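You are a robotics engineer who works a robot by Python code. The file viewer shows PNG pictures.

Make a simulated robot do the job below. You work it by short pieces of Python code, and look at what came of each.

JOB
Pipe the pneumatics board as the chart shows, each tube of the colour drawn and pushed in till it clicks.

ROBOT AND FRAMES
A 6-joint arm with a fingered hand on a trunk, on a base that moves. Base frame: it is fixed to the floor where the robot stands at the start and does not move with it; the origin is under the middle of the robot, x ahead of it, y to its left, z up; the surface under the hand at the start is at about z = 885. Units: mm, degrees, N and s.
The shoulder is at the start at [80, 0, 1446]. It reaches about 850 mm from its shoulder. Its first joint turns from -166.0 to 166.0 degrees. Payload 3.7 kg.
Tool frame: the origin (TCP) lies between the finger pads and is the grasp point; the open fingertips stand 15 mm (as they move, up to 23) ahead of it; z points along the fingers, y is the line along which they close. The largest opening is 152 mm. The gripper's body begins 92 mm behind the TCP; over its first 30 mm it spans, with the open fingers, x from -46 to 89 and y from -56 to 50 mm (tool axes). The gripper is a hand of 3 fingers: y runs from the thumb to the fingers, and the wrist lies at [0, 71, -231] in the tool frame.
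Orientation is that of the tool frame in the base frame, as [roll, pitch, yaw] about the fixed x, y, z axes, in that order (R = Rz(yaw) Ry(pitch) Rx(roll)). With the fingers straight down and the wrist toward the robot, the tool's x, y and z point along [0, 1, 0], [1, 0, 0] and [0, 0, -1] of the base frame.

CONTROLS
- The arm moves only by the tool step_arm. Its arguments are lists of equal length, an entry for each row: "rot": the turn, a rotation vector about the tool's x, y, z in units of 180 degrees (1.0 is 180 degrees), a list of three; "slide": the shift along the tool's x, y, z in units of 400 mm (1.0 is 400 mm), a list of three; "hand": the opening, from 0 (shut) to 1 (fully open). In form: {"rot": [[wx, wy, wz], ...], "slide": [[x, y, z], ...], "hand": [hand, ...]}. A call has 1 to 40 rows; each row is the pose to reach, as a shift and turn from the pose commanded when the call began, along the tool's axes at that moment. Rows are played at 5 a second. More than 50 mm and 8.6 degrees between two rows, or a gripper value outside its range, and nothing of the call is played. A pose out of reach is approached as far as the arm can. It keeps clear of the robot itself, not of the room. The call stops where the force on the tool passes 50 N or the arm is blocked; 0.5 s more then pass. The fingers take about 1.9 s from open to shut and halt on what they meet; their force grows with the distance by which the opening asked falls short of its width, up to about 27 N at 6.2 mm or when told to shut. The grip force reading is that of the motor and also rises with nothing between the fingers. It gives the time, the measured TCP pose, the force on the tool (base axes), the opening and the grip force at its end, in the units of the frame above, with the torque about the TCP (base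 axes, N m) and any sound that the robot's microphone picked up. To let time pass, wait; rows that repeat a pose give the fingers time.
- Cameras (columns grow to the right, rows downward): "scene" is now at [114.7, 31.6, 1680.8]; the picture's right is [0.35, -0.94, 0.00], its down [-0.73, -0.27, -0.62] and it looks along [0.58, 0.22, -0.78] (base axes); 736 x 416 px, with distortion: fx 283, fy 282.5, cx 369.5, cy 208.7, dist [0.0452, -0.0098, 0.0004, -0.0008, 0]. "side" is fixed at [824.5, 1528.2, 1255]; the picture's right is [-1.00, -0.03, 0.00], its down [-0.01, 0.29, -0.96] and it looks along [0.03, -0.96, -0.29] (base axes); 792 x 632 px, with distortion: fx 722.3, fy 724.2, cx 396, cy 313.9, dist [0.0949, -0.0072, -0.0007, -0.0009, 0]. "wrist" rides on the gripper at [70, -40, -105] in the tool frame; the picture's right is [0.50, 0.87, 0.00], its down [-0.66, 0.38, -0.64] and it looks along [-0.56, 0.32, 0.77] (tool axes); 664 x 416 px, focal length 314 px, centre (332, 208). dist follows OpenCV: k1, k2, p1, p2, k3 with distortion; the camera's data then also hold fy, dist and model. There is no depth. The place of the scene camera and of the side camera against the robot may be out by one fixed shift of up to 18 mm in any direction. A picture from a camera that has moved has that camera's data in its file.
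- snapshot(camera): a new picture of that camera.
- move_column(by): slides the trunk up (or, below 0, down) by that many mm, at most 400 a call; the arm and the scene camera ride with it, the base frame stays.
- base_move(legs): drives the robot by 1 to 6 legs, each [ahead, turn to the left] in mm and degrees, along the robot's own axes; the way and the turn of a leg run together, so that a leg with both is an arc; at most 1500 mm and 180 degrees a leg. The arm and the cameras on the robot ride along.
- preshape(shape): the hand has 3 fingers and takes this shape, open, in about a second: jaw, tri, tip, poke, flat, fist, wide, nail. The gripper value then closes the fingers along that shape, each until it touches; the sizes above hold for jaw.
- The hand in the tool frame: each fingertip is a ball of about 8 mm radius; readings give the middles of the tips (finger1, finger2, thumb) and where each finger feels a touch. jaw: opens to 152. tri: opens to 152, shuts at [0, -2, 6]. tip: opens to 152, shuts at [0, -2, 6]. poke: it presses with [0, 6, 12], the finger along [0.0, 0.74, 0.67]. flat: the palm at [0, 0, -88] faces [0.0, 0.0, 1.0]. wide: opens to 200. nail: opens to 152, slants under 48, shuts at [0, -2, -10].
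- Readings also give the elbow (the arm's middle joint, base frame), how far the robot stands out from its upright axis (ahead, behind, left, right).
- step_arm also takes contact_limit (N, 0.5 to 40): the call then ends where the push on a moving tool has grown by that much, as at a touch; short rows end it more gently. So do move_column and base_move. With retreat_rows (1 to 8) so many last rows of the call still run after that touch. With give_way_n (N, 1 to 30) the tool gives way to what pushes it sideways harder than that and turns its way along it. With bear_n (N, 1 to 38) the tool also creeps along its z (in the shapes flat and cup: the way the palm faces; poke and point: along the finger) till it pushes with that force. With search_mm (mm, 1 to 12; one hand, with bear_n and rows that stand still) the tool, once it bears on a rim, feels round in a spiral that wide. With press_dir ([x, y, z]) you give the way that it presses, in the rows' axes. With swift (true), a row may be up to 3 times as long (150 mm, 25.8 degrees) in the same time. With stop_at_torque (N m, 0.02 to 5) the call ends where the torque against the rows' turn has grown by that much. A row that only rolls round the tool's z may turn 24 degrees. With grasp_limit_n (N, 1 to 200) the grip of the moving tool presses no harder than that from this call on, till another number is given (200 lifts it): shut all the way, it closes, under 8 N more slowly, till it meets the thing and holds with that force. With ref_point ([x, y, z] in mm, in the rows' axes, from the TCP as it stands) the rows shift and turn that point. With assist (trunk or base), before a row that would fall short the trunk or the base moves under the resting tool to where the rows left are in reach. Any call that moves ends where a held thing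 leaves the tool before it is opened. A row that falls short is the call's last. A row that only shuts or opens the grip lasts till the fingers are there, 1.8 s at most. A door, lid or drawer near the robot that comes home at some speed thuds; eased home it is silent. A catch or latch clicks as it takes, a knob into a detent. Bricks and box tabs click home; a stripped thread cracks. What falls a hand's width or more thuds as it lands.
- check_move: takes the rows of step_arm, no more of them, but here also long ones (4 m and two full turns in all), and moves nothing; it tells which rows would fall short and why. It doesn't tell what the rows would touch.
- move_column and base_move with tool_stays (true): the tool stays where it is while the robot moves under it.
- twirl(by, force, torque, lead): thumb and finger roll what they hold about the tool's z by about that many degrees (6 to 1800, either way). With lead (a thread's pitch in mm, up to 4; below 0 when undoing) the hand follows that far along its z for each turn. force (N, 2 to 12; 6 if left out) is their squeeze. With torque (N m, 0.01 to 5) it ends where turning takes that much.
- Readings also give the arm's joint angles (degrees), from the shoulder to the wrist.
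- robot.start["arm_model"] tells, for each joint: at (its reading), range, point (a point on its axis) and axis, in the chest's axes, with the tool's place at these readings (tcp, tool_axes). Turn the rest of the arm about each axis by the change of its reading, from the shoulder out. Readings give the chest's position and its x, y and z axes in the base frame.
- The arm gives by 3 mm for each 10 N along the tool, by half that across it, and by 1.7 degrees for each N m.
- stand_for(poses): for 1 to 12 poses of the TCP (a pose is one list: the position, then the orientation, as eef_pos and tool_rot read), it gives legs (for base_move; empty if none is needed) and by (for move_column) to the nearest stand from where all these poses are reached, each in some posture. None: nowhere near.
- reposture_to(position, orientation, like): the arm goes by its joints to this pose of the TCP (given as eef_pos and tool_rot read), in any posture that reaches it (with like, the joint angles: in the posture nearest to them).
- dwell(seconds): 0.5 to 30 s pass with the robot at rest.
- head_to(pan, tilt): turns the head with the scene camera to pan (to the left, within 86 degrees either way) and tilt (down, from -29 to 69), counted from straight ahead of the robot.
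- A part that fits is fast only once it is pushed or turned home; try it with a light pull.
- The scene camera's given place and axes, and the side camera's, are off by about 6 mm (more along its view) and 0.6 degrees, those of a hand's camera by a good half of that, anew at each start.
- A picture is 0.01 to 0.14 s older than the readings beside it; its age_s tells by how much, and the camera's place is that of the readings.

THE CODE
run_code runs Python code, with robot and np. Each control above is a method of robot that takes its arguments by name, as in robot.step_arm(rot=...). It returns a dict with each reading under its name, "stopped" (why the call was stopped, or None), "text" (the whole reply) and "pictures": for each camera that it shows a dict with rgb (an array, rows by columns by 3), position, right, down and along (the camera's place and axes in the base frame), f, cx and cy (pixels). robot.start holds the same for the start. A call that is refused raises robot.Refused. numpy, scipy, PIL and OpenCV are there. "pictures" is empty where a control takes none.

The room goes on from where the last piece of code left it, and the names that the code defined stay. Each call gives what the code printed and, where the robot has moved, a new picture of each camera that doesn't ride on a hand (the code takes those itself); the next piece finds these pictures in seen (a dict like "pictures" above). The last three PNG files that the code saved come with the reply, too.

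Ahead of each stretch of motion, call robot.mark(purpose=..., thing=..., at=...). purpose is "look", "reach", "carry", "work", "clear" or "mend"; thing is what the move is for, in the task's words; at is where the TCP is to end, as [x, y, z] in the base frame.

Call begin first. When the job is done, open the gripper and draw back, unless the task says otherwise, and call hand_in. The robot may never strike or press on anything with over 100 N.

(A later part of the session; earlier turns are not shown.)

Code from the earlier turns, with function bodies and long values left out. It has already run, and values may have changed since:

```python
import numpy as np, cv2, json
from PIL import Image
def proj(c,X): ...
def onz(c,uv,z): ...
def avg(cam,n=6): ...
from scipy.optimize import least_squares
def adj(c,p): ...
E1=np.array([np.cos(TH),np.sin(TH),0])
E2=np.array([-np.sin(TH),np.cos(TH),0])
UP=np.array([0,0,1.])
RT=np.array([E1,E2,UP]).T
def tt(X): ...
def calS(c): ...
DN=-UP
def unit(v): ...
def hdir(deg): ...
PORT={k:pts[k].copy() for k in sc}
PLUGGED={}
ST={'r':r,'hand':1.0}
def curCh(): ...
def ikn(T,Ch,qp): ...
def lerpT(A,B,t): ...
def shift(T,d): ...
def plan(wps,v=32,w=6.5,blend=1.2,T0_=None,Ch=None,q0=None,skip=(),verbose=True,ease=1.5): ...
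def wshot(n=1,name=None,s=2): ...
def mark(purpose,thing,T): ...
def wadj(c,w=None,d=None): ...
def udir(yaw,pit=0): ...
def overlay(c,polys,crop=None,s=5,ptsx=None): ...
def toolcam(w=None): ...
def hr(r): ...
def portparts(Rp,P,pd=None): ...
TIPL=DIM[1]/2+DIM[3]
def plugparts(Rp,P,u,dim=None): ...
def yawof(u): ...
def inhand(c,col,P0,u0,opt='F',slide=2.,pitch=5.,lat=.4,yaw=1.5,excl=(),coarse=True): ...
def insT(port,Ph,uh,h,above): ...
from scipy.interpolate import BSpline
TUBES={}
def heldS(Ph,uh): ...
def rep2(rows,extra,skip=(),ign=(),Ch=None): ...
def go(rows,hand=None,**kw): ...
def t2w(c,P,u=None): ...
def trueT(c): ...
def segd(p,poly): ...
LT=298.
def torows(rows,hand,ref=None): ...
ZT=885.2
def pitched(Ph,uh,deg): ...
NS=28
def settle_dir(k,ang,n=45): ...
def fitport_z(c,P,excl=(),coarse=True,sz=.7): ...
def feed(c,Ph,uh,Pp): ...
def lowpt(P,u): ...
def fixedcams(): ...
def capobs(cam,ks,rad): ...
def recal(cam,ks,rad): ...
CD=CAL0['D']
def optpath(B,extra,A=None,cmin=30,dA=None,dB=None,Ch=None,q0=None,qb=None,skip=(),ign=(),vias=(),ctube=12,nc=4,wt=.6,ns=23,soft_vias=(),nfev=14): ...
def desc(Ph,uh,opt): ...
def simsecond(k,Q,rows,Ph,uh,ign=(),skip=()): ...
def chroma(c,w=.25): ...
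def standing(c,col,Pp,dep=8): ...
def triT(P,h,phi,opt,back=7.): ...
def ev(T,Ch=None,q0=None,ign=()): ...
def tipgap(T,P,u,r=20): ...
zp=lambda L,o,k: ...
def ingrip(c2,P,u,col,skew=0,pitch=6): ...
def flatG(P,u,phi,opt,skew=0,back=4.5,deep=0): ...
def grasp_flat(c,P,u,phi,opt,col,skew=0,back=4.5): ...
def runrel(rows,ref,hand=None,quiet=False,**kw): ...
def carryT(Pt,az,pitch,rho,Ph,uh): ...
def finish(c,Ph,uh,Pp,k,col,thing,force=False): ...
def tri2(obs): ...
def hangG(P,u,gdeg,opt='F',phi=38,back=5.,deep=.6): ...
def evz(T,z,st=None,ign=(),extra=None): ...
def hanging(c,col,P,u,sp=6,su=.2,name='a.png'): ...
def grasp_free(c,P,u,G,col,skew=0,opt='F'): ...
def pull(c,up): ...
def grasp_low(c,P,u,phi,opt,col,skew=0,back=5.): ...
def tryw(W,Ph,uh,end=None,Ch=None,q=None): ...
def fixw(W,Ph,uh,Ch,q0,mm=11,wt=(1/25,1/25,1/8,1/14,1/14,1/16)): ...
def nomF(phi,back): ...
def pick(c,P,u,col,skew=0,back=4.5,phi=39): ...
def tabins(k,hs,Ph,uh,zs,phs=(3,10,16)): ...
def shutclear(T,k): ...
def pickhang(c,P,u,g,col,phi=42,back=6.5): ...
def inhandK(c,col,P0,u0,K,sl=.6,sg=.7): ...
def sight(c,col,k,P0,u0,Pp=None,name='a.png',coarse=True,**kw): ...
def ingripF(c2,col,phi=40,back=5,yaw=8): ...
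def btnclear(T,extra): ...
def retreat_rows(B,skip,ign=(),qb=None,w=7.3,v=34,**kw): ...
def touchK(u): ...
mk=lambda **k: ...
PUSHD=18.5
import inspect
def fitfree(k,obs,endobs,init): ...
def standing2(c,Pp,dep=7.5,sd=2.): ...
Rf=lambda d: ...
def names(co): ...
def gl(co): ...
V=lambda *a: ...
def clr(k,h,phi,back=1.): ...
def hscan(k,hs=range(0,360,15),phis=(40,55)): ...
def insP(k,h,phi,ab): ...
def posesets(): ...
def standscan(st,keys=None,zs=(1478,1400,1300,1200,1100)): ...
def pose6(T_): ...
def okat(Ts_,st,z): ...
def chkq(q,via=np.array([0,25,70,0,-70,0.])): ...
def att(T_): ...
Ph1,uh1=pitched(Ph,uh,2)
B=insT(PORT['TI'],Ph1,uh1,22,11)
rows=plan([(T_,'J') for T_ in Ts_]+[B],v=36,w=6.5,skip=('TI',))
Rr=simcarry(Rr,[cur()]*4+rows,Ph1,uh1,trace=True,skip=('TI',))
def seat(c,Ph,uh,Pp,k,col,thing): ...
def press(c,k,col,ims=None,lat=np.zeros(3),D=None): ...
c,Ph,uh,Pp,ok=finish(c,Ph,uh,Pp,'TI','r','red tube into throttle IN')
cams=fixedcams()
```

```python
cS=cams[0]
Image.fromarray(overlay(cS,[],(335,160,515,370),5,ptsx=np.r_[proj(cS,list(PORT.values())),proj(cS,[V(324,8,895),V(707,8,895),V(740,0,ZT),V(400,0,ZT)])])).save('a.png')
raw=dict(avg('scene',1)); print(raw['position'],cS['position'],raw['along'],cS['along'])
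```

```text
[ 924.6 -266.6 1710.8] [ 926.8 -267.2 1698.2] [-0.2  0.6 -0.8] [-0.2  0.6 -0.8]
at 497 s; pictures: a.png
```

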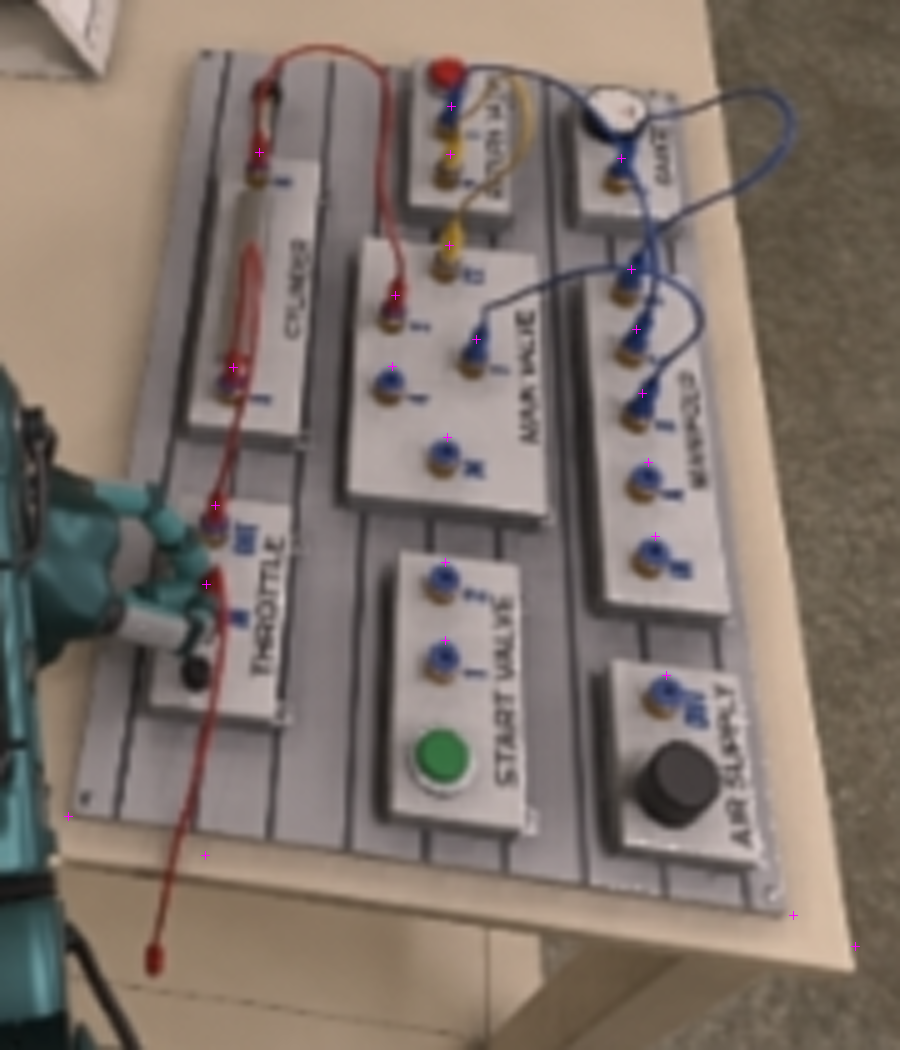

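```python
obsP={'M4':(389,381),'M14':(443,453),'S2':(442,579),'S1':(442,656),'A':(645,478),'IN':(652,553),'SUP':(663,691)}
Xs=np.array([PORT[k] for k in obsP]+[V(740,0,ZT)]); uvs=np.array(zp(list(obsP.values())+[(855,970)],(335,160),5))
o=least_squares(lambda a:np.r_[((proj(adj(cams[0],a),Xs)-uvs)/np.r_[[.3]*7,1][:,None]).ravel(),a[:3]/8,a[3:]/.4],np.zeros(6)); ADJ=o.x; print(ADJ,(o.fun[:-6]*.3).round(1))
def fcams(n=3):
    s=adj(calS(avg('scene',n)),ADJ); d=dict(CD,rgb=avg('side',n)['rgb']); d.pop('m2',None); s.pop('m2',None); return [s,d]
cams=fcams()
o1=zp([(218,570),(222,610),(215,690),(205,745),(190,810),(175,860),(162,920)],(335,160),5)
def fitfree(k,obs,endobs,init,edge=None):
    A=PORT[k]+UP*31; n=10; kn=np.r_[[0]*3,np.linspace(0,1,n-2),[1]*3]; Bm=BSpline.design_matrix(np.linspace(0,1,40),kn,3).toarray(); h=LT/(n-3)/3
    cv=lambda a:Bm@np.r_[[A,A+UP*h],a.reshape(-1,3)]
    X=np.array(init); Xi=np.array([np.interp(np.linspace(0,1,40),np.linspace(0,1,len(X)),X[:,j]) for j in range(3)]).T
    def f(a):
        Q=cv(a); L=np.linalg.norm(np.diff(Q,axis=0),axis=1); out=[(L-LT/39)*1.5,np.diff(Q-Xi,2,axis=0).ravel()*.6,(Q-Xi).ravel()*.03]
        for cam,poly in obs: out.append(segd(np.array(poly),proj(cam,Q))*2)
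        Pe=Q[-1]+unit(Q[-1]-Q[-2])*19
        for cam,px in endobs: out.append((proj(cam,[Pe])[0]-px)*3)
        return np.concatenate(out)
    g=np.array([kn[i+1:i+4].mean() for i in range(2,n)]); a0=np.array([np.interp(g,np.linspace(0,1,len(X)),X[:,j]) for j in range(3)]).T
    o=least_squares(f,a0.ravel(),max_nfev=60); Q=cv(o.x); u=unit(Q[-1]-Q[-2]); Pe=Q[-1]+u*19
    print('tube',[tt(q).round().astype(int).tolist() for q in Q[::4]],'len %.0f'%np.linalg.norm(np.diff(Q,axis=0),axis=1).sum(),'cost %.0f'%o.cost,'plug',tt(Pe),'yaw %.0f pitch %.0f'%(yawof(u),-np.degrees(np.arcsin(u[2])))); return Q,Pe,u
Rr=settle_dir('TI',272); print([tt(x).round().astype(int).tolist() for x in Rr.X[::3]],tt(Rr.X[NS+2]))
Qr,Pe,ue=fitfree('TI',[(cams[0],o1)],[(cams[0],zp([(154,959)],(335,160),5)[0])],Rr.X[:NS+1])
print([tt(onz(cams[0],zp([(154,959)],(335,160),5),z)[0]).round().tolist() for z in (750,765,780)])
Image.fromarray(overlay(cams[0],[],(335,160,515,370),5,ptsx=proj(cams[0],np.concatenate([v[::2] for v in TUBES.values()]+[Qr[::2]])))).save('a.png')
```

```text
[0.7 3.4 2.1 0.4 0.1 0.1] [-0.   0.1  0.2 -0.1  0.  -0.2 -0.   0.2 -0.  -0.1 -0.  -0.2  0.   0.2 -0.2 -0.3]
[[385, 129, 974], [385, 112, 997], [386, 81, 996], [387, 54, 979], [388, 34, 954], [389, 17, 927], [389, 5, 897], [389, -4, 866], [389, -10, 835], [390, -14, 803], [390, -19, 762]] [389.7 -18.9 761.7]
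tube [[385, 129, 974], [393, 118, 1000], [399, 91, 1006], [398, 64, 990], [396, 47, 965], [394, 31, 938], [390, 16, 912], [386, 5, 883], [383, -4, 854], [381, -12, 825]] len 300 cost 8 plug [377.8 -24.1 784.4] yaw -104 pitch 73
[[377.0, -17.0, 750.0], [377.0, -20.0, 765.0], [378.0, -23.0, 780.0]]
at 497 s; pictures: a.png
```

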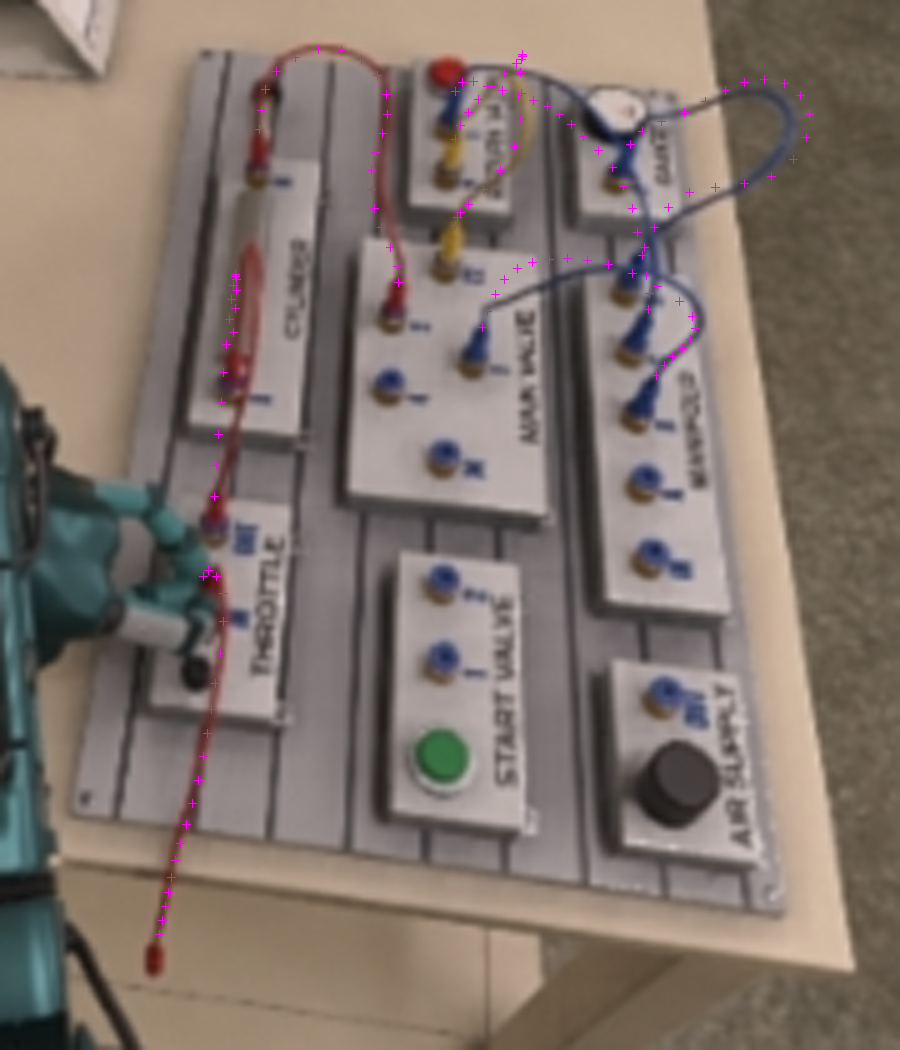

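```python
Pe=V(377,-20,762); ue=udir(268,83); Qr2=Rr.X[:NS+3]+np.outer(np.linspace(0,1,NS+3)**2,E1*-12); TUBES['r']=np.r_[Qr[:22],Qr2[14:]]
for g in (75,90,100,110):
    G=hangG(Pe,ue,g,phi=41,back=6.5); print(g,ev(G,ign=('r',)),ev(shift(G,-hdir(g)*28),ign=('r',)))
P0_,u0_=nomF(41,5.5)
tabins('M4',(95,100,105,110),P0_,u0_,(1476,),phs=(-6,0,7))
g=92; G=hangG(Pe,ue,g,phi=41,back=6.5); B=shift(G,-hdir(g)*27); qb=ikn(B,curCh(),np.array([55,-15,88,4,-77,20.]))
rows=retreat_rows(B,('TI',),qb=qb,dB=hdir(g)+DN*.8+E1*.3,soft_vias=[(.3,V(325,60,985)),(.6,V(325,-55,900))])
print(len(rows)); print(robot.check_move(**torows(rows[:40],hr(20)))['text'])
```

```text
75 ('m41 c30 t231', [57, -13, 81, 1, -73, 21]) ('m42 c50 t258', [53, -17, 84, 1, -72, 24])
90 ('m41 c38 t232', [66, -14, 81, 0, -73, -3]) ('m43 c60 t260', [66, -18, 84, 0, -72, -4])
100 ('m41 c33 t230', [72, -14, 81, -1, -73, -19]) ('m42 c54 t258', [75, -18, 84, -1, -72, -23])
110 ('m41 c27 t227', [77, -12, 79, -1, -73, -34]) ('m42 c47 t254', [82, -16, 82, -2, -72, -40])
M4 95 ['c13(10) t17', 'c12(10) t19', 'c8(10) t21'] [(1476, 15)]
M4 100 ['c10(10) t26', 'c8(10) t28', 'c7(10) t30'] [(1476, 15)]
M4 105 ['c7(10) t24', 'c5(10) t26', 'c3(11) t27'] [(1476, 16)]
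M4 110 ['c4(10) t21', 'c1(10) t23', 'c-1(11) t25'] [(1476, 18)]
rows 15 min margin 7@2 min clear 30@0 max dq 9 max step [37.   7.9] end q [ 68 -18  84   0 -72  -8]
 path [[372, 123, 960], [364, 120, 969], [343, 106, 993], [335, 67, 986], [337, 6, 961], [345, -48, 921], [358, -80, 860], [372, -78, 796], [379, -58, 772]]
 clear [8, 13, 19, 39, 47, 48, 47, 53, 41, 43, 38, 43, 56, 64, 65, 61, 59]
 tubes [9, 9, 10, 18, 27, 30, 31, 33, 30, 37, 46, 51, 54, 52, 42, 27, 23]
17
every row is in reach
fingertips at the last pose, as now bent (base frame): [[861.0, -113.0, 773.0], [880.0, -109.0, 774.0], [872.0, -116.0, 774.0]]
at 497 s; pictures: scene, side
```

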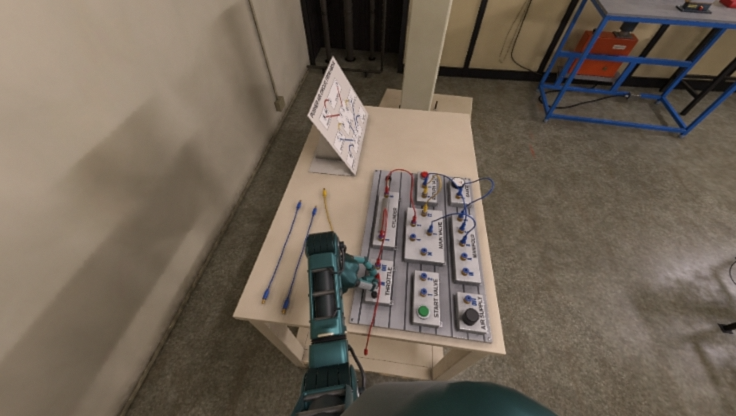

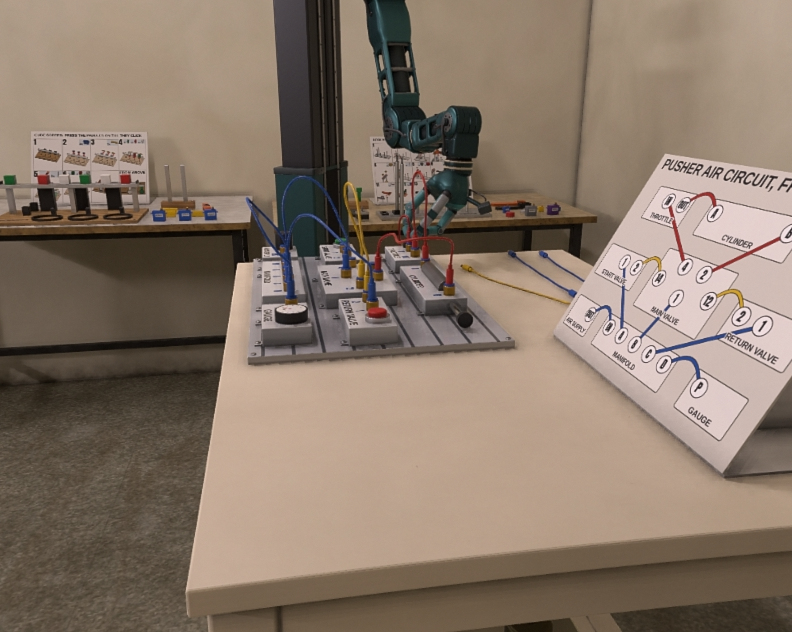

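```python
mark('reach','free end of the red throttle tube',B)
r=go(rows,[hr(16),hr(18)]+[hr(20)]*(len(rows)-2)); c=wshot(3,'b.png'); P,u=hanging(c,'r',Pe,ue,sp=10)
cams=fcams(); print('scene px',(proj(cams[0],[P])-[335,160]+.5)*5-.5)
```

```text
t 500.9 stop: None | tbl [381.6 -57.6 773.2] F [ 0.1  0.8 -0.6] open 24.3 grip 0.0 q [ 68 -18  84   0 -72  -8] zc 1477.0
    fingertips: [[18.1, 9.9, 5.9], [-18.2, 10.5, 5.5], [0.3, -19.4, 5.7]]
    joints allow a turn about the tool's z of: [180.0, -150.0]
wrist picture 123
plug at [376.5 -19.9 768.1] yaw -98.0 pitch 79.5 err 0.10 n 54 [0.3 1.2 0.5 0.5 2.2]
scene px [[152.5 955.9]]
at 501 s; pictures: scene, side, b.png, a.png
```

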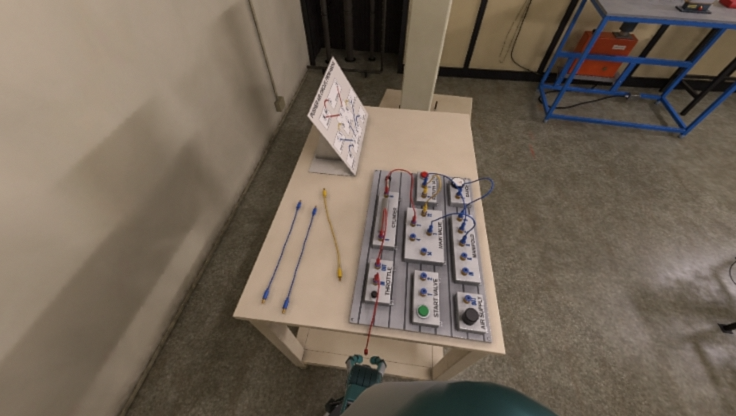

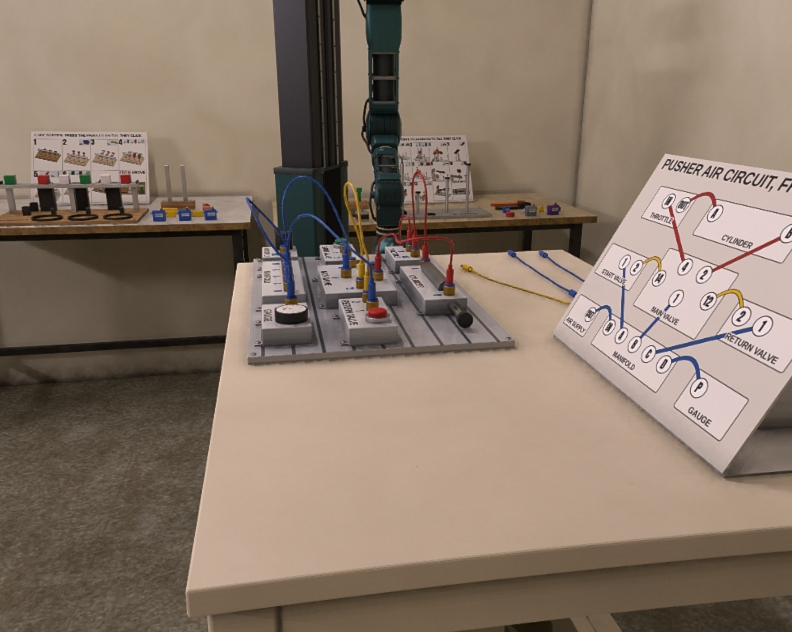

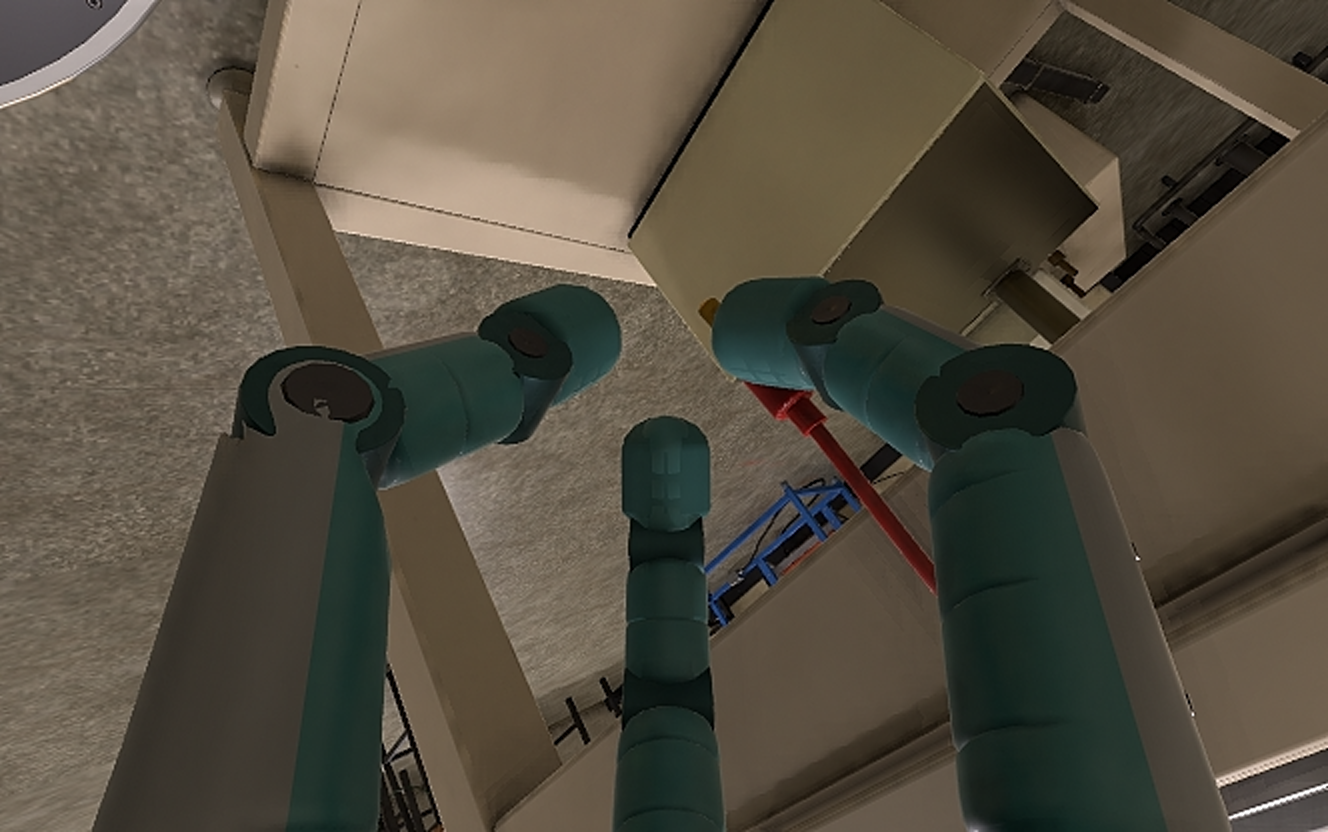

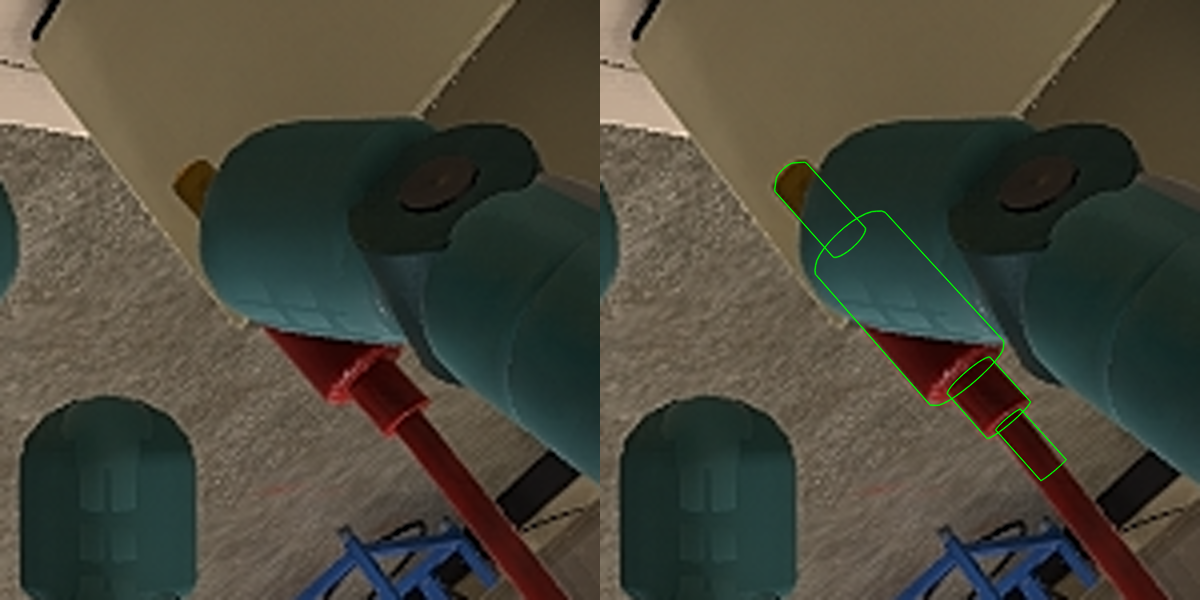

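```python
def pickhang(c,P,u,g,col,phi=42,back=6.,deep=0.):
    G=hangG(P,u,g,phi=phi,back=back,deep=deep); Tc=trueT(c); print(ev(G))
    r=runrel([lerpT(Tc,G,t) for t in (.2,.55,.85,1,1,1,1)],Tc,[hr(20)]*4+[hr(15),0,0])
    c2=wshot(2); return (c2,)+ingripF(c2,col,phi,back-1)
P=P-E2*.6
c,Ph,uh=pickhang(c,P,u,92,'r',phi=41,back=6.,deep=0.)
```

```text
('m35 c31 t16', [68, -13, 82, 1, -79, -8])
t 503.7 stop: None | tbl [378.4 -30.5 777.8] F [0.6 0.3 0.4] open 14.2 grip 27.3 q [ 68 -12  82   1 -79  -8] zc 1477.0
    mean force: [-0.09, -0.03, 0.19]
    fingertips: [[10.6, 6.1, 4.2], [-11.5, 6.0, 4.0], [-0.5, -3.6, 0.1]]
    touch: [[6.1, 5.8, 3.7], [-6.0, 5.4, 4.5], [0.4, 0.0, 4.6]]
    joints allow a turn about the tool's z of: [180.0, -150.0]
wrist picture 124
in hand P [ 0.6  1.7 10.3] u [-0.024, -0.56, 0.828] phi 34.1 tip [  0.  -12.1  30.7] err 0.15 n 50 [0.3 0.2 0.5 0.6 0.5]
in hand P [ 0.3  1.9 10.8] u [-0.02, -0.565, 0.825] tip [ -0.2 -12.1  31.2] err 0.18 n 50 [0.3 0.2 0.5 0.6 0.5]
skew 1.2 phi 34.4 lat -0.4 back 4.3 deep 4.7
at 504 s; pictures: scene, side, a.png
```

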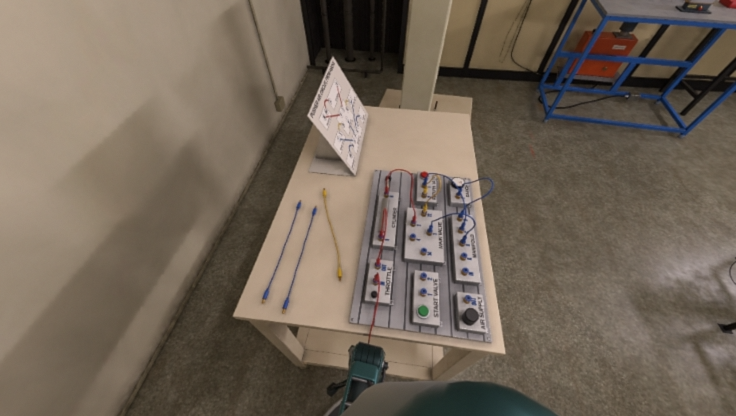

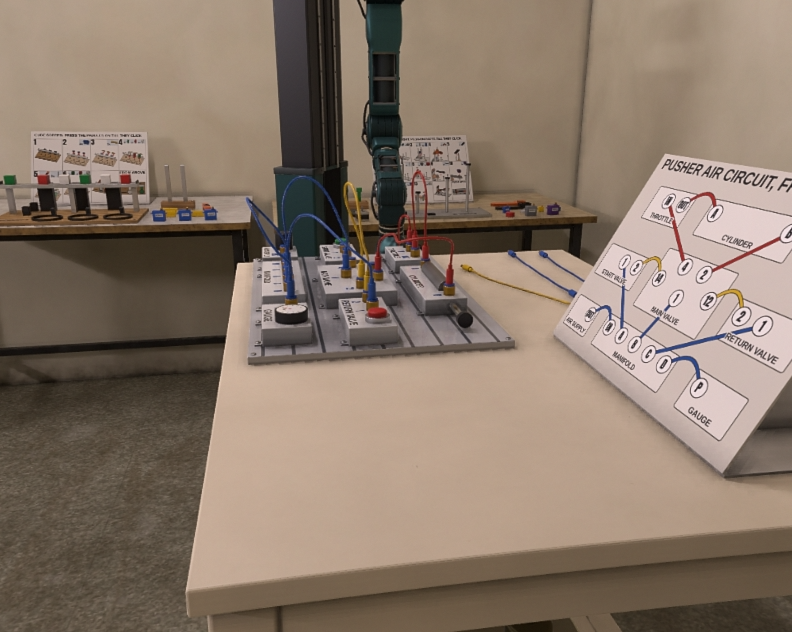

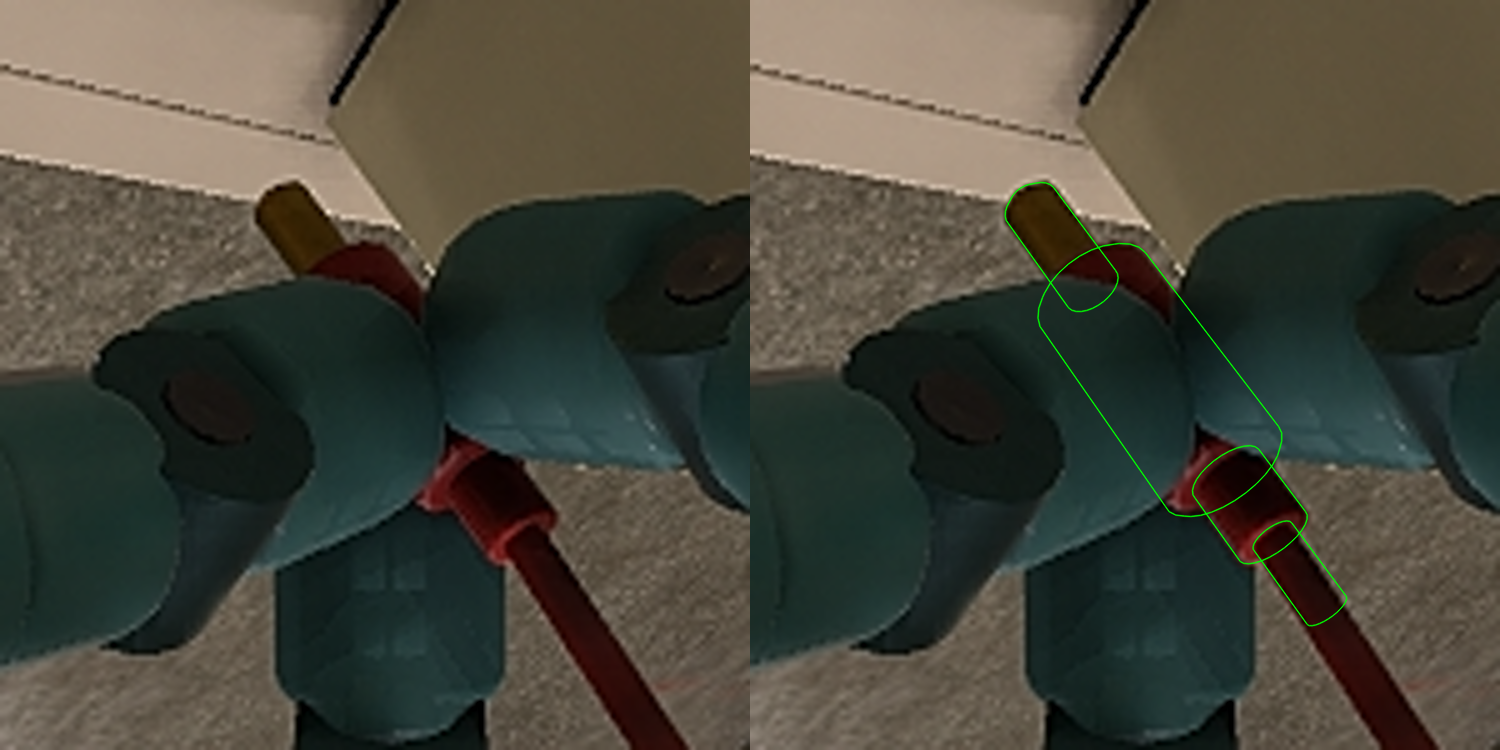

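```python
Qr=TUBES.pop('r')
tabins('M4',(95,100,105),Ph,uh,(1476,),phs=(-6,0,8))
B=insT(PORT['M4'],*pitched(Ph,uh,-1),100,11); qb=ikn(B,curCh(),np.array([70,25,75,0,-100,-20.])); print(qb)
wps=optpath(B,heldS(Ph,uh),dA=UP-E2*.25,dB=DN+E2*.8,qb=qb,skip=('M4',),cmin=28,ctube=22,wt=1.5,nc=5,nfev=22,soft_vias=[(.3,V(415,-45,900)),(.55,V(460,60,995)),(.8,V(478,200,1005))])
rows=plan(wps,skip=('M4',),w=6.5,v=34); rep2(rows,heldS(Ph,uh),('M4',))
print([tt(T_[:3]@np.r_[Ph+uh*TIPL,1]).round().astype(int).tolist() for T_ in rows])
R2=simsecond('TI',Rr.X[:NS+1],rows,Ph,uh,skip=('M4',)); print([tt(x).round().astype(int).tolist() for x in R2.X[::3]])
```

```text
M4 95 ['c17(10) t13', 'c15(10) t14', 'c12(10) t15'] [(1476, 13)]
M4 100 ['c14(10) t20', 'c12(10) t23', 'c10(10) t25'] [(1476, 11)]
M4 105 ['c11(10) t17', 'c9(10) t20', 'c6(11) t23'] [(1476, 8)]
[ 77.3  40.8  51.6  -1.6 -98.9 -23.5]
rows 19 min margin 7@9 min clear 26@1 max dq 13 max step [34.   3.7] end q [ 77  41  52  -2 -99 -24]
 path [[378, -31, 780], [380, -42, 827], [390, -43, 894], [408, -13, 948], [428, 43, 978], [446, 103, 993], [463, 168, 1002], [480, 233, 1005], [488, 277, 993], [488, 283, 986]]
 clear [30, 26, 27, 28, 27, 23, 23, 39, 27, 31, 40, 46, 55, 49, 44, 44, 35, 29, 29]
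 tubes [220, 226, 231, 224, 213, 197, 174, 147, 120, 96, 71, 49, 35, 29, 42, 32, 26, 25, 25]
[[377, -26, 748], [377, -30, 764], [378, -36, 795], [382, -39, 828], [388, -37, 861], [397, -25, 891], [407, -4, 916], [418, 24, 934], [428, 55, 947], [437, 84, 956], [447, 116, 962], [455, 149, 968], [464, 181, 972], [472, 214, 974], [479, 245, 974], [485, 271, 969], [486, 285, 960], [486, 289, 955], [486, 290, 954]]
 span,gap,top [(237, 31, 998), (228, 30, 1004), (211, 30, 1014), (195, 30, 1027), (178, 30, 1043), (160, 29, 1060), (137, 29, 1078), (114, 29, 1092), (92, 29, 1102), (77, 29, 1107), (71, 28, 1110), (79, 23, 1111), (98, 14, 1112), (123, 7, 1110), (151, 2, 1104), (175, 1, 1099), (188, 2, 1086), (192, 2, 1080), (192, 2, 1079)]
[[385, 129, 974], [387, 134, 1005], [392, 149, 1032], [400, 170, 1054], [412, 195, 1070], [427, 222, 1078], [444, 249, 1076], [463, 270, 1062], [478, 284, 1038], [485, 290, 1008], [486, 290, 967]]
at 504 s; pictures: none, as the robot has not moved
```

```python
mark('carry','red tube, throttle IN to main valve 4',B)
r=go(rows,0); c=wshot(3,'b.png'); Ph,uh,Pp=sight(c,'r','M4',Ph,uh)
```

```text
t 507.9 stop: None | tbl [486.6 282.2 988. ] F [-0.3 -1.  -0.1] open 13.0 grip 27.0 q [ 78  41  52  -1 -99 -24] zc 1477.0
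    fingertips: [[10.8, 6.5, 5.0], [-11.3, 5.6, 5.6], [-0.6, -3.0, 0.5]]
    touch: [[6.0, 6.3, 4.5], [-6.0, 5.6, 5.3], [0.0, 1.4, 3.8]]
    joints allow a turn about the tool's z of: [200.0, -150.0]
wrist picture 125
in hand P [ 0.7  2.  10.6] u [-0.018, -0.548, 0.836] phi 33.3 tip [  0.3 -11.5  31.2] err 0.13 n 41 [0.3 0.2 0.6 0.8 0.5]
in hand P [ 0.8  2.8 11.2] u [-0.024, -0.584, 0.812] tip [  0.2 -11.6  31.2] err 0.15 n 50 [0.3 0.2 0.5 0.6 0.5]
skew 1.4 phi 35.7 lat -0.9 back 4.2 deep 3.6
port [487.2 290.4 942.8] map [486.1 290.1 942.7] err 0.14 n 125 | tip-port [-1.  -1.7 13.1] tilt [ 0.3 -2. ]
at 508 s; pictures: scene, side, b.png, a.png
```

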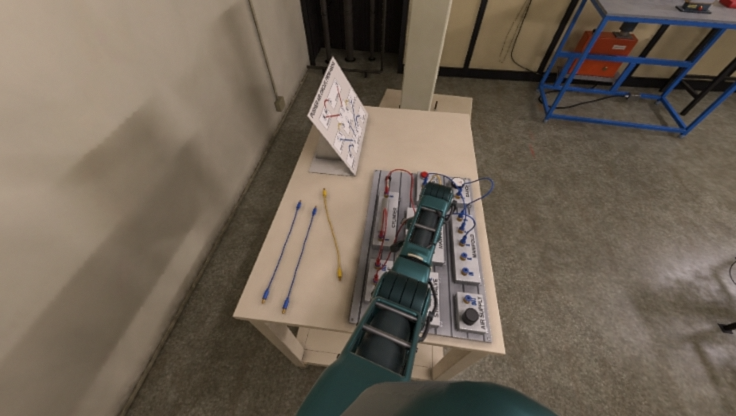

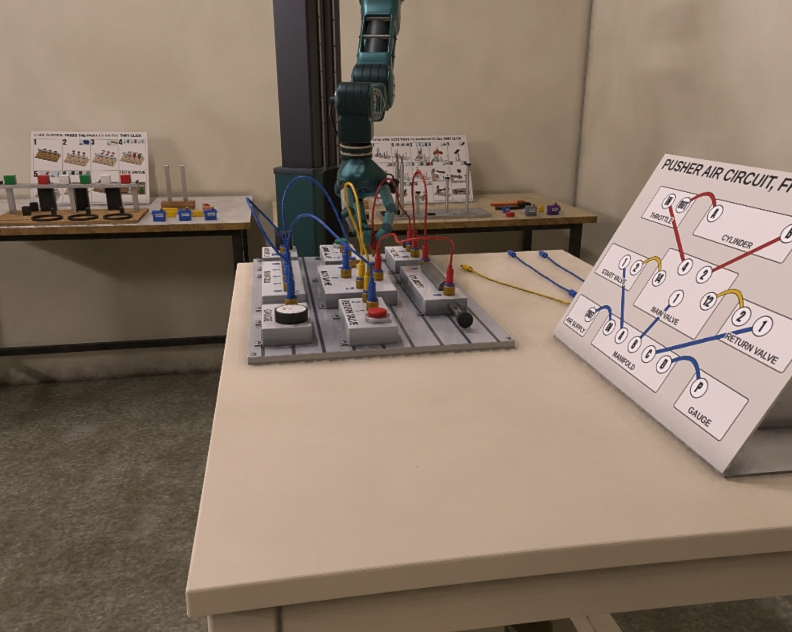

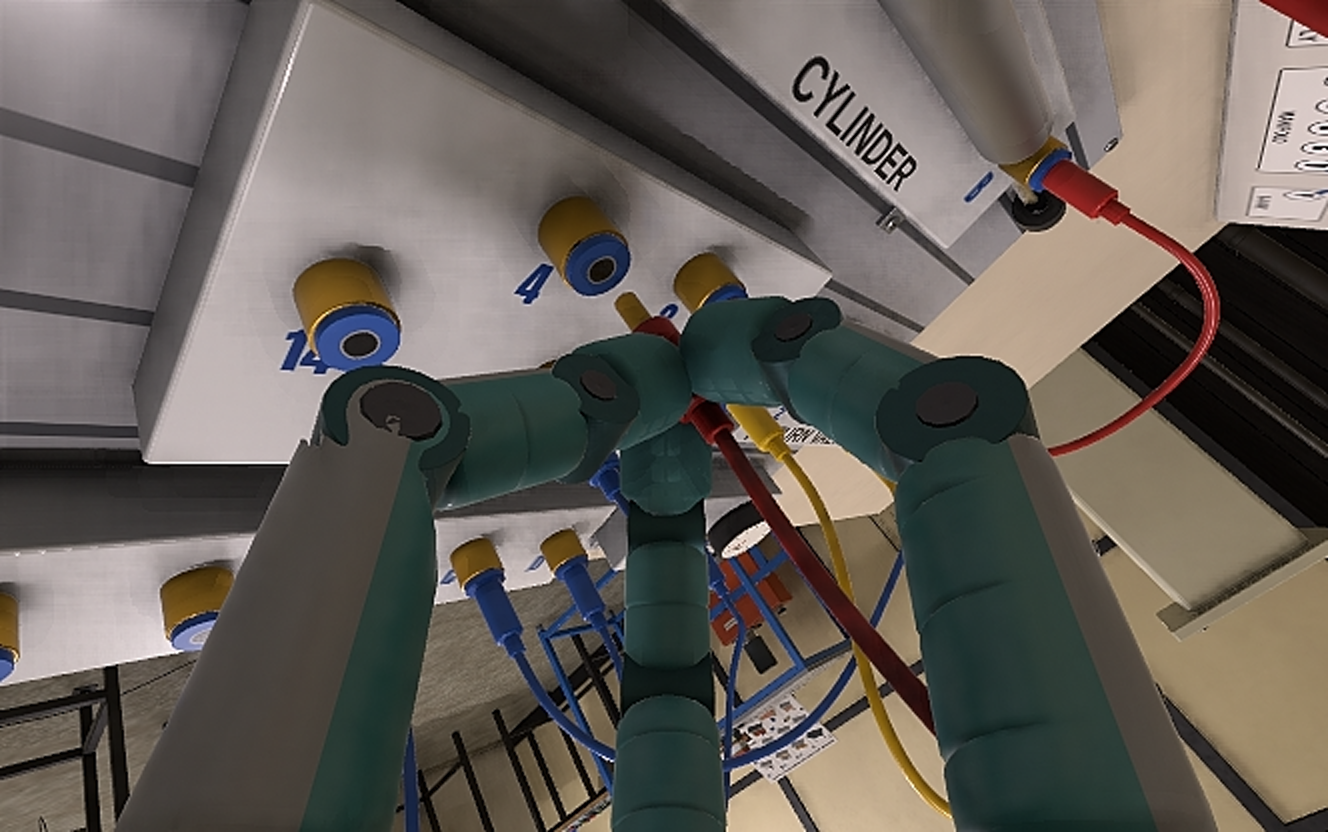

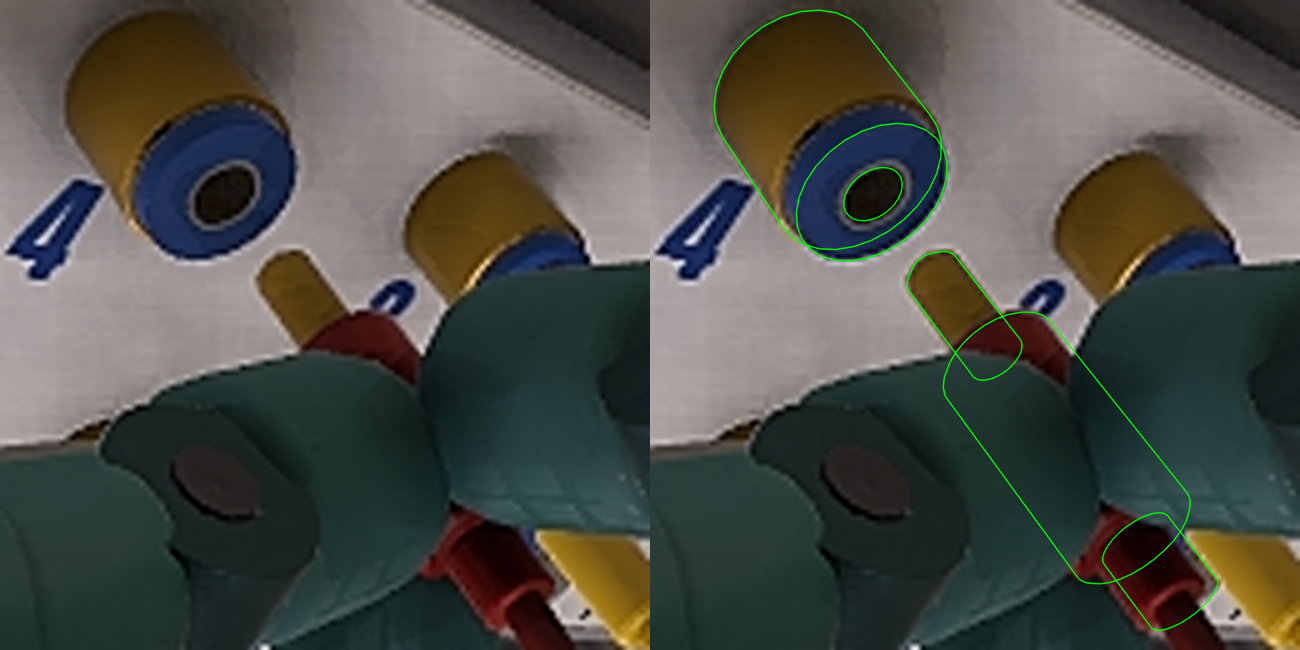

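```python
Ph=np.array([.6,2.3,10.9]); uh=unit(np.array([-.02,-.562,.827]))
c,Ph,uh,Pp,ok=finish(c,Ph,uh,Pp,'M4','r','red tube into main valve 4')
```

```text
t 509.6 stop: stopped in row 6: the force on the tool changed by as much as was asked; the commanded pose now lies on the row's line, as far along as the tool got | tbl [487.6 282.8 975.6] F [ 0.1 -0.6  0.3] open 12.9 grip 27.1 q [ 78  42  48  -1 -96 -24] zc 1476.9
    fingertips: [[10.8, 6.5, 5.0], [-11.3, 5.6, 5.6], [-0.6, -3.0, 0.5]]
    touch: [[6.2, 7.0, 5.1], [-6.5, 6.3, 5.4], [0.0, 0.7, 4.4]]
    joints allow a turn about the tool's z of: [190.0, -140.0]
    stopped in row 6: the force on the tool changed by as much as was asked; the commanded pose now lies on the row's line, as far along as the tool got
wrist picture 126
stem depth about 1.0
seated False
at 510 s; pictures: scene, side, b.png
```

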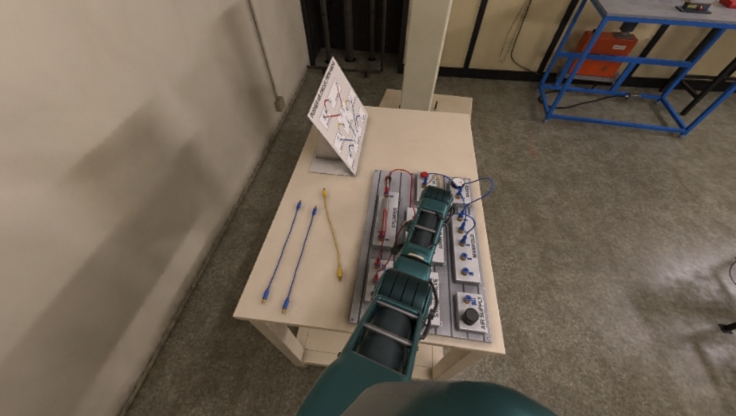

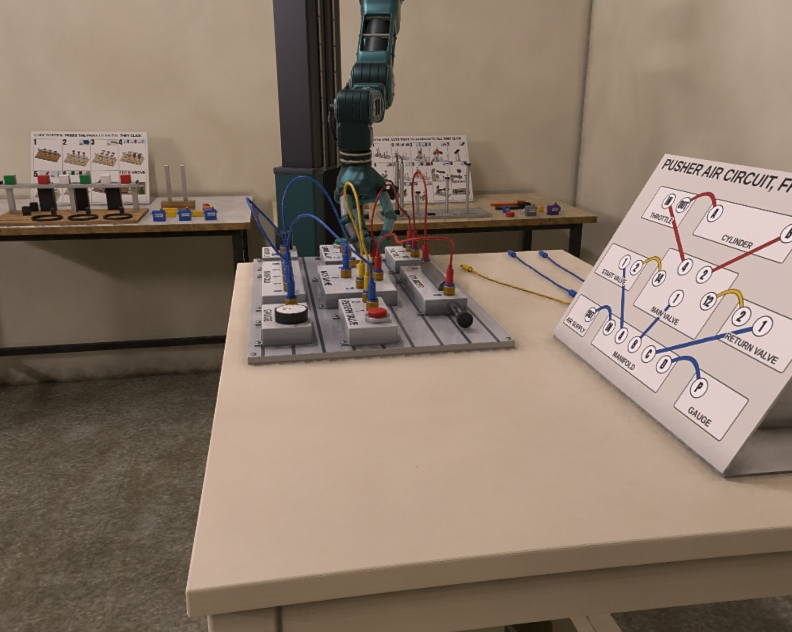

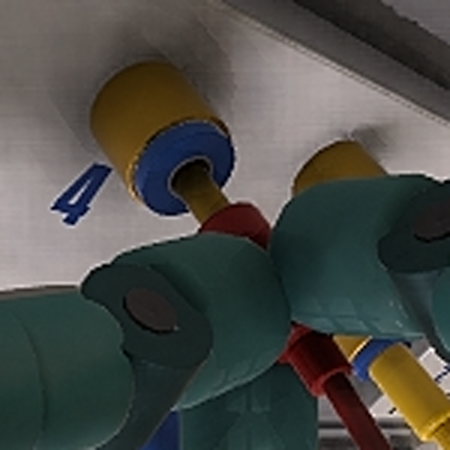

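```python
c=wshot(4)
Pq,e,n=fitport_z(c,Pp,plugparts(toolcam(),Ph,uh)[:3],coarse=False); print(tt(Pq),e,n)
Ph2,uh2=inhand(chroma(c),'r',Ph,uh,pitch=5,yaw=3,lat=.6,slide=2.,coarse=False)
for a_,b_ in ((Ph,uh),(Ph2,uh2)):
    tip,uw=t2w(c,a_+b_*TIPL,b_); print('tip-port',(tip-Pq)@RT,'tilt',np.degrees(uw@RT)[:2])
print('view dir',unit(Pq-wadj(c)[1])@RT)
cr=(285,115,355,185)
Image.fromarray(np.concatenate([overlay(c,[],cr,10),overlay(c,plugparts(toolcam(),Ph2,uh2)[:2]+portparts(wadj(c),Pq)[1:4],cr,10)],1)).save('a.png')
```

```text
wrist picture 127
[485.9 290.3 941.4] 0.17290622501617747 98
in hand P [ 1.   2.2 11.2] u [0.028, -0.597, 0.802] phi 36.7 tip [  1.7 -12.5  30.9] err 0.23 n 46 [0.3 0.2 0.5 0.7 0.5]
tip-port [ 0.6 -1.1  0.3] tilt [-0.1 -0.7]
tip-port [-0.8 -2.2  0.1] tilt [-2.5 -3.6]
view dir [ 0.3  0.7 -0.6]
at 510 s; pictures: a.png
```

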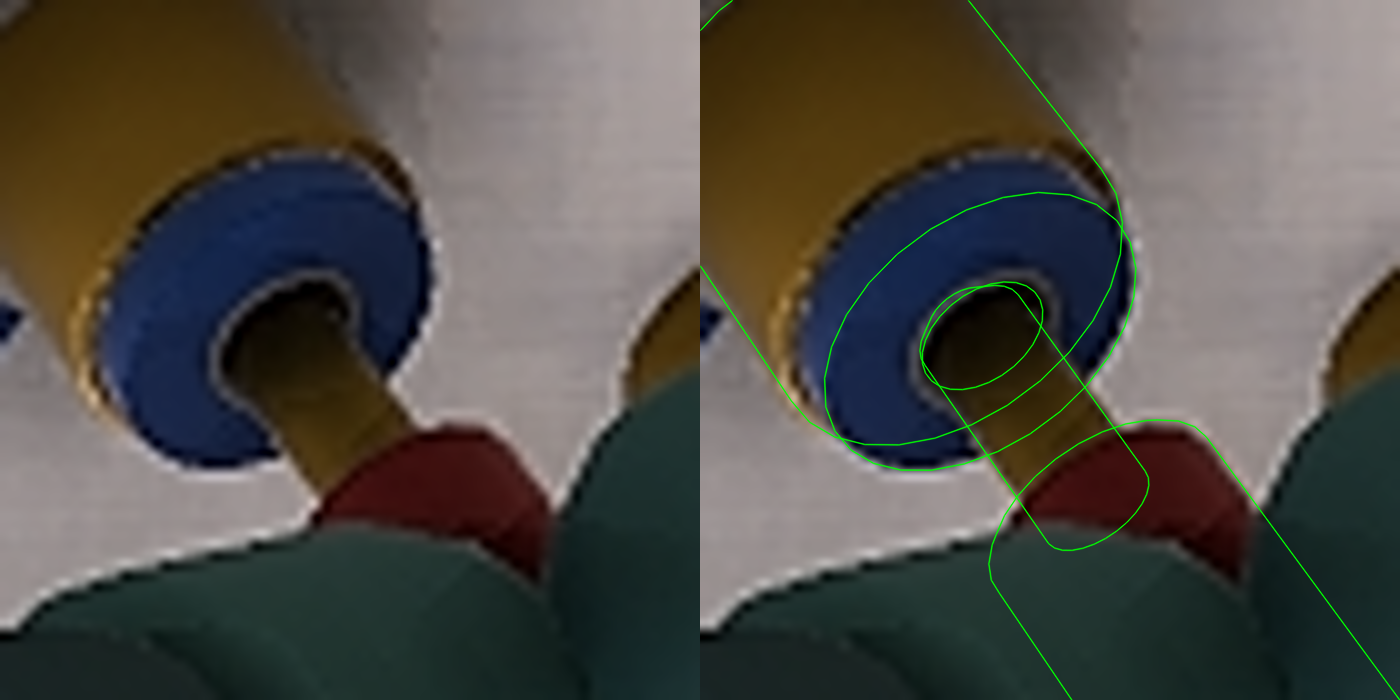

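```python
Tc=trueT(c); lat=E2*1.1
r=runrel([shift(Tc,lat+UP*.3)]+[shift(Tc,lat+DN*z) for z in (2,5,8,11,14)],Tc,0,contact_limit=6.5)
c=wshot(3); print('moved',(trueT(c)[:3,3]-Tc[:3,3])@RT); dep=Tc[2,3]-trueT(c)[2,3]
Pq,e,n=fitport_z(c,Pp,[],coarse=False); Ps,us=standing2(c,Pq,max(dep,1))
Image.fromarray(np.concatenate([overlay(c,[],(255,80,405,240),4),overlay(c,plugparts(wadj(c),Ps,us)+portparts(wadj(c),Pq)[1:4],(255,80,405,240),4)],1)).save('b.png')
Tc=trueT(c); desc(Tc[:3,:3].T@(Ps-Tc[:3,3]),Tc[:3,:3].T@us,'F')
```

```text
t 511.1 stop: stopped in row 5: the force on the tool changed by as much as was asked; the commanded pose now lies on the row's line, as far along as the tool got | tbl [488.2 285.6 973.3] F [-0.9 -1.4  0.4] open 10.4 grip 26.9 q [ 77  42  47  -2 -94 -24] zc 1476.9
    fingertips: [[9.8, 5.0, 4.5], [-9.4, 4.8, 3.8], [-0.2, 1.4, -1.8]]
    touch: [[5.0, 6.6, 8.3], [-4.8, 7.0, 9.5], [-0.7, 2.1, 5.5]]
    joints allow a turn about the tool's z of: [190.0, -140.0]
    stopped in row 5: the force on the tool changed by as much as was asked; the commanded pose now lies on the row's line, as far along as the tool got
wrist picture 128
moved [ 0.2  2.7 -1.6]
standing plug [485.1 293.3 964.8] tilt [ 2.6 -7. ] depth 1.0 err 0.26 n 57
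skew 2.4 phi 41.6 lat -2.5 back 4.5 deep 2.7
at 511 s; pictures: scene, side, b.png
```

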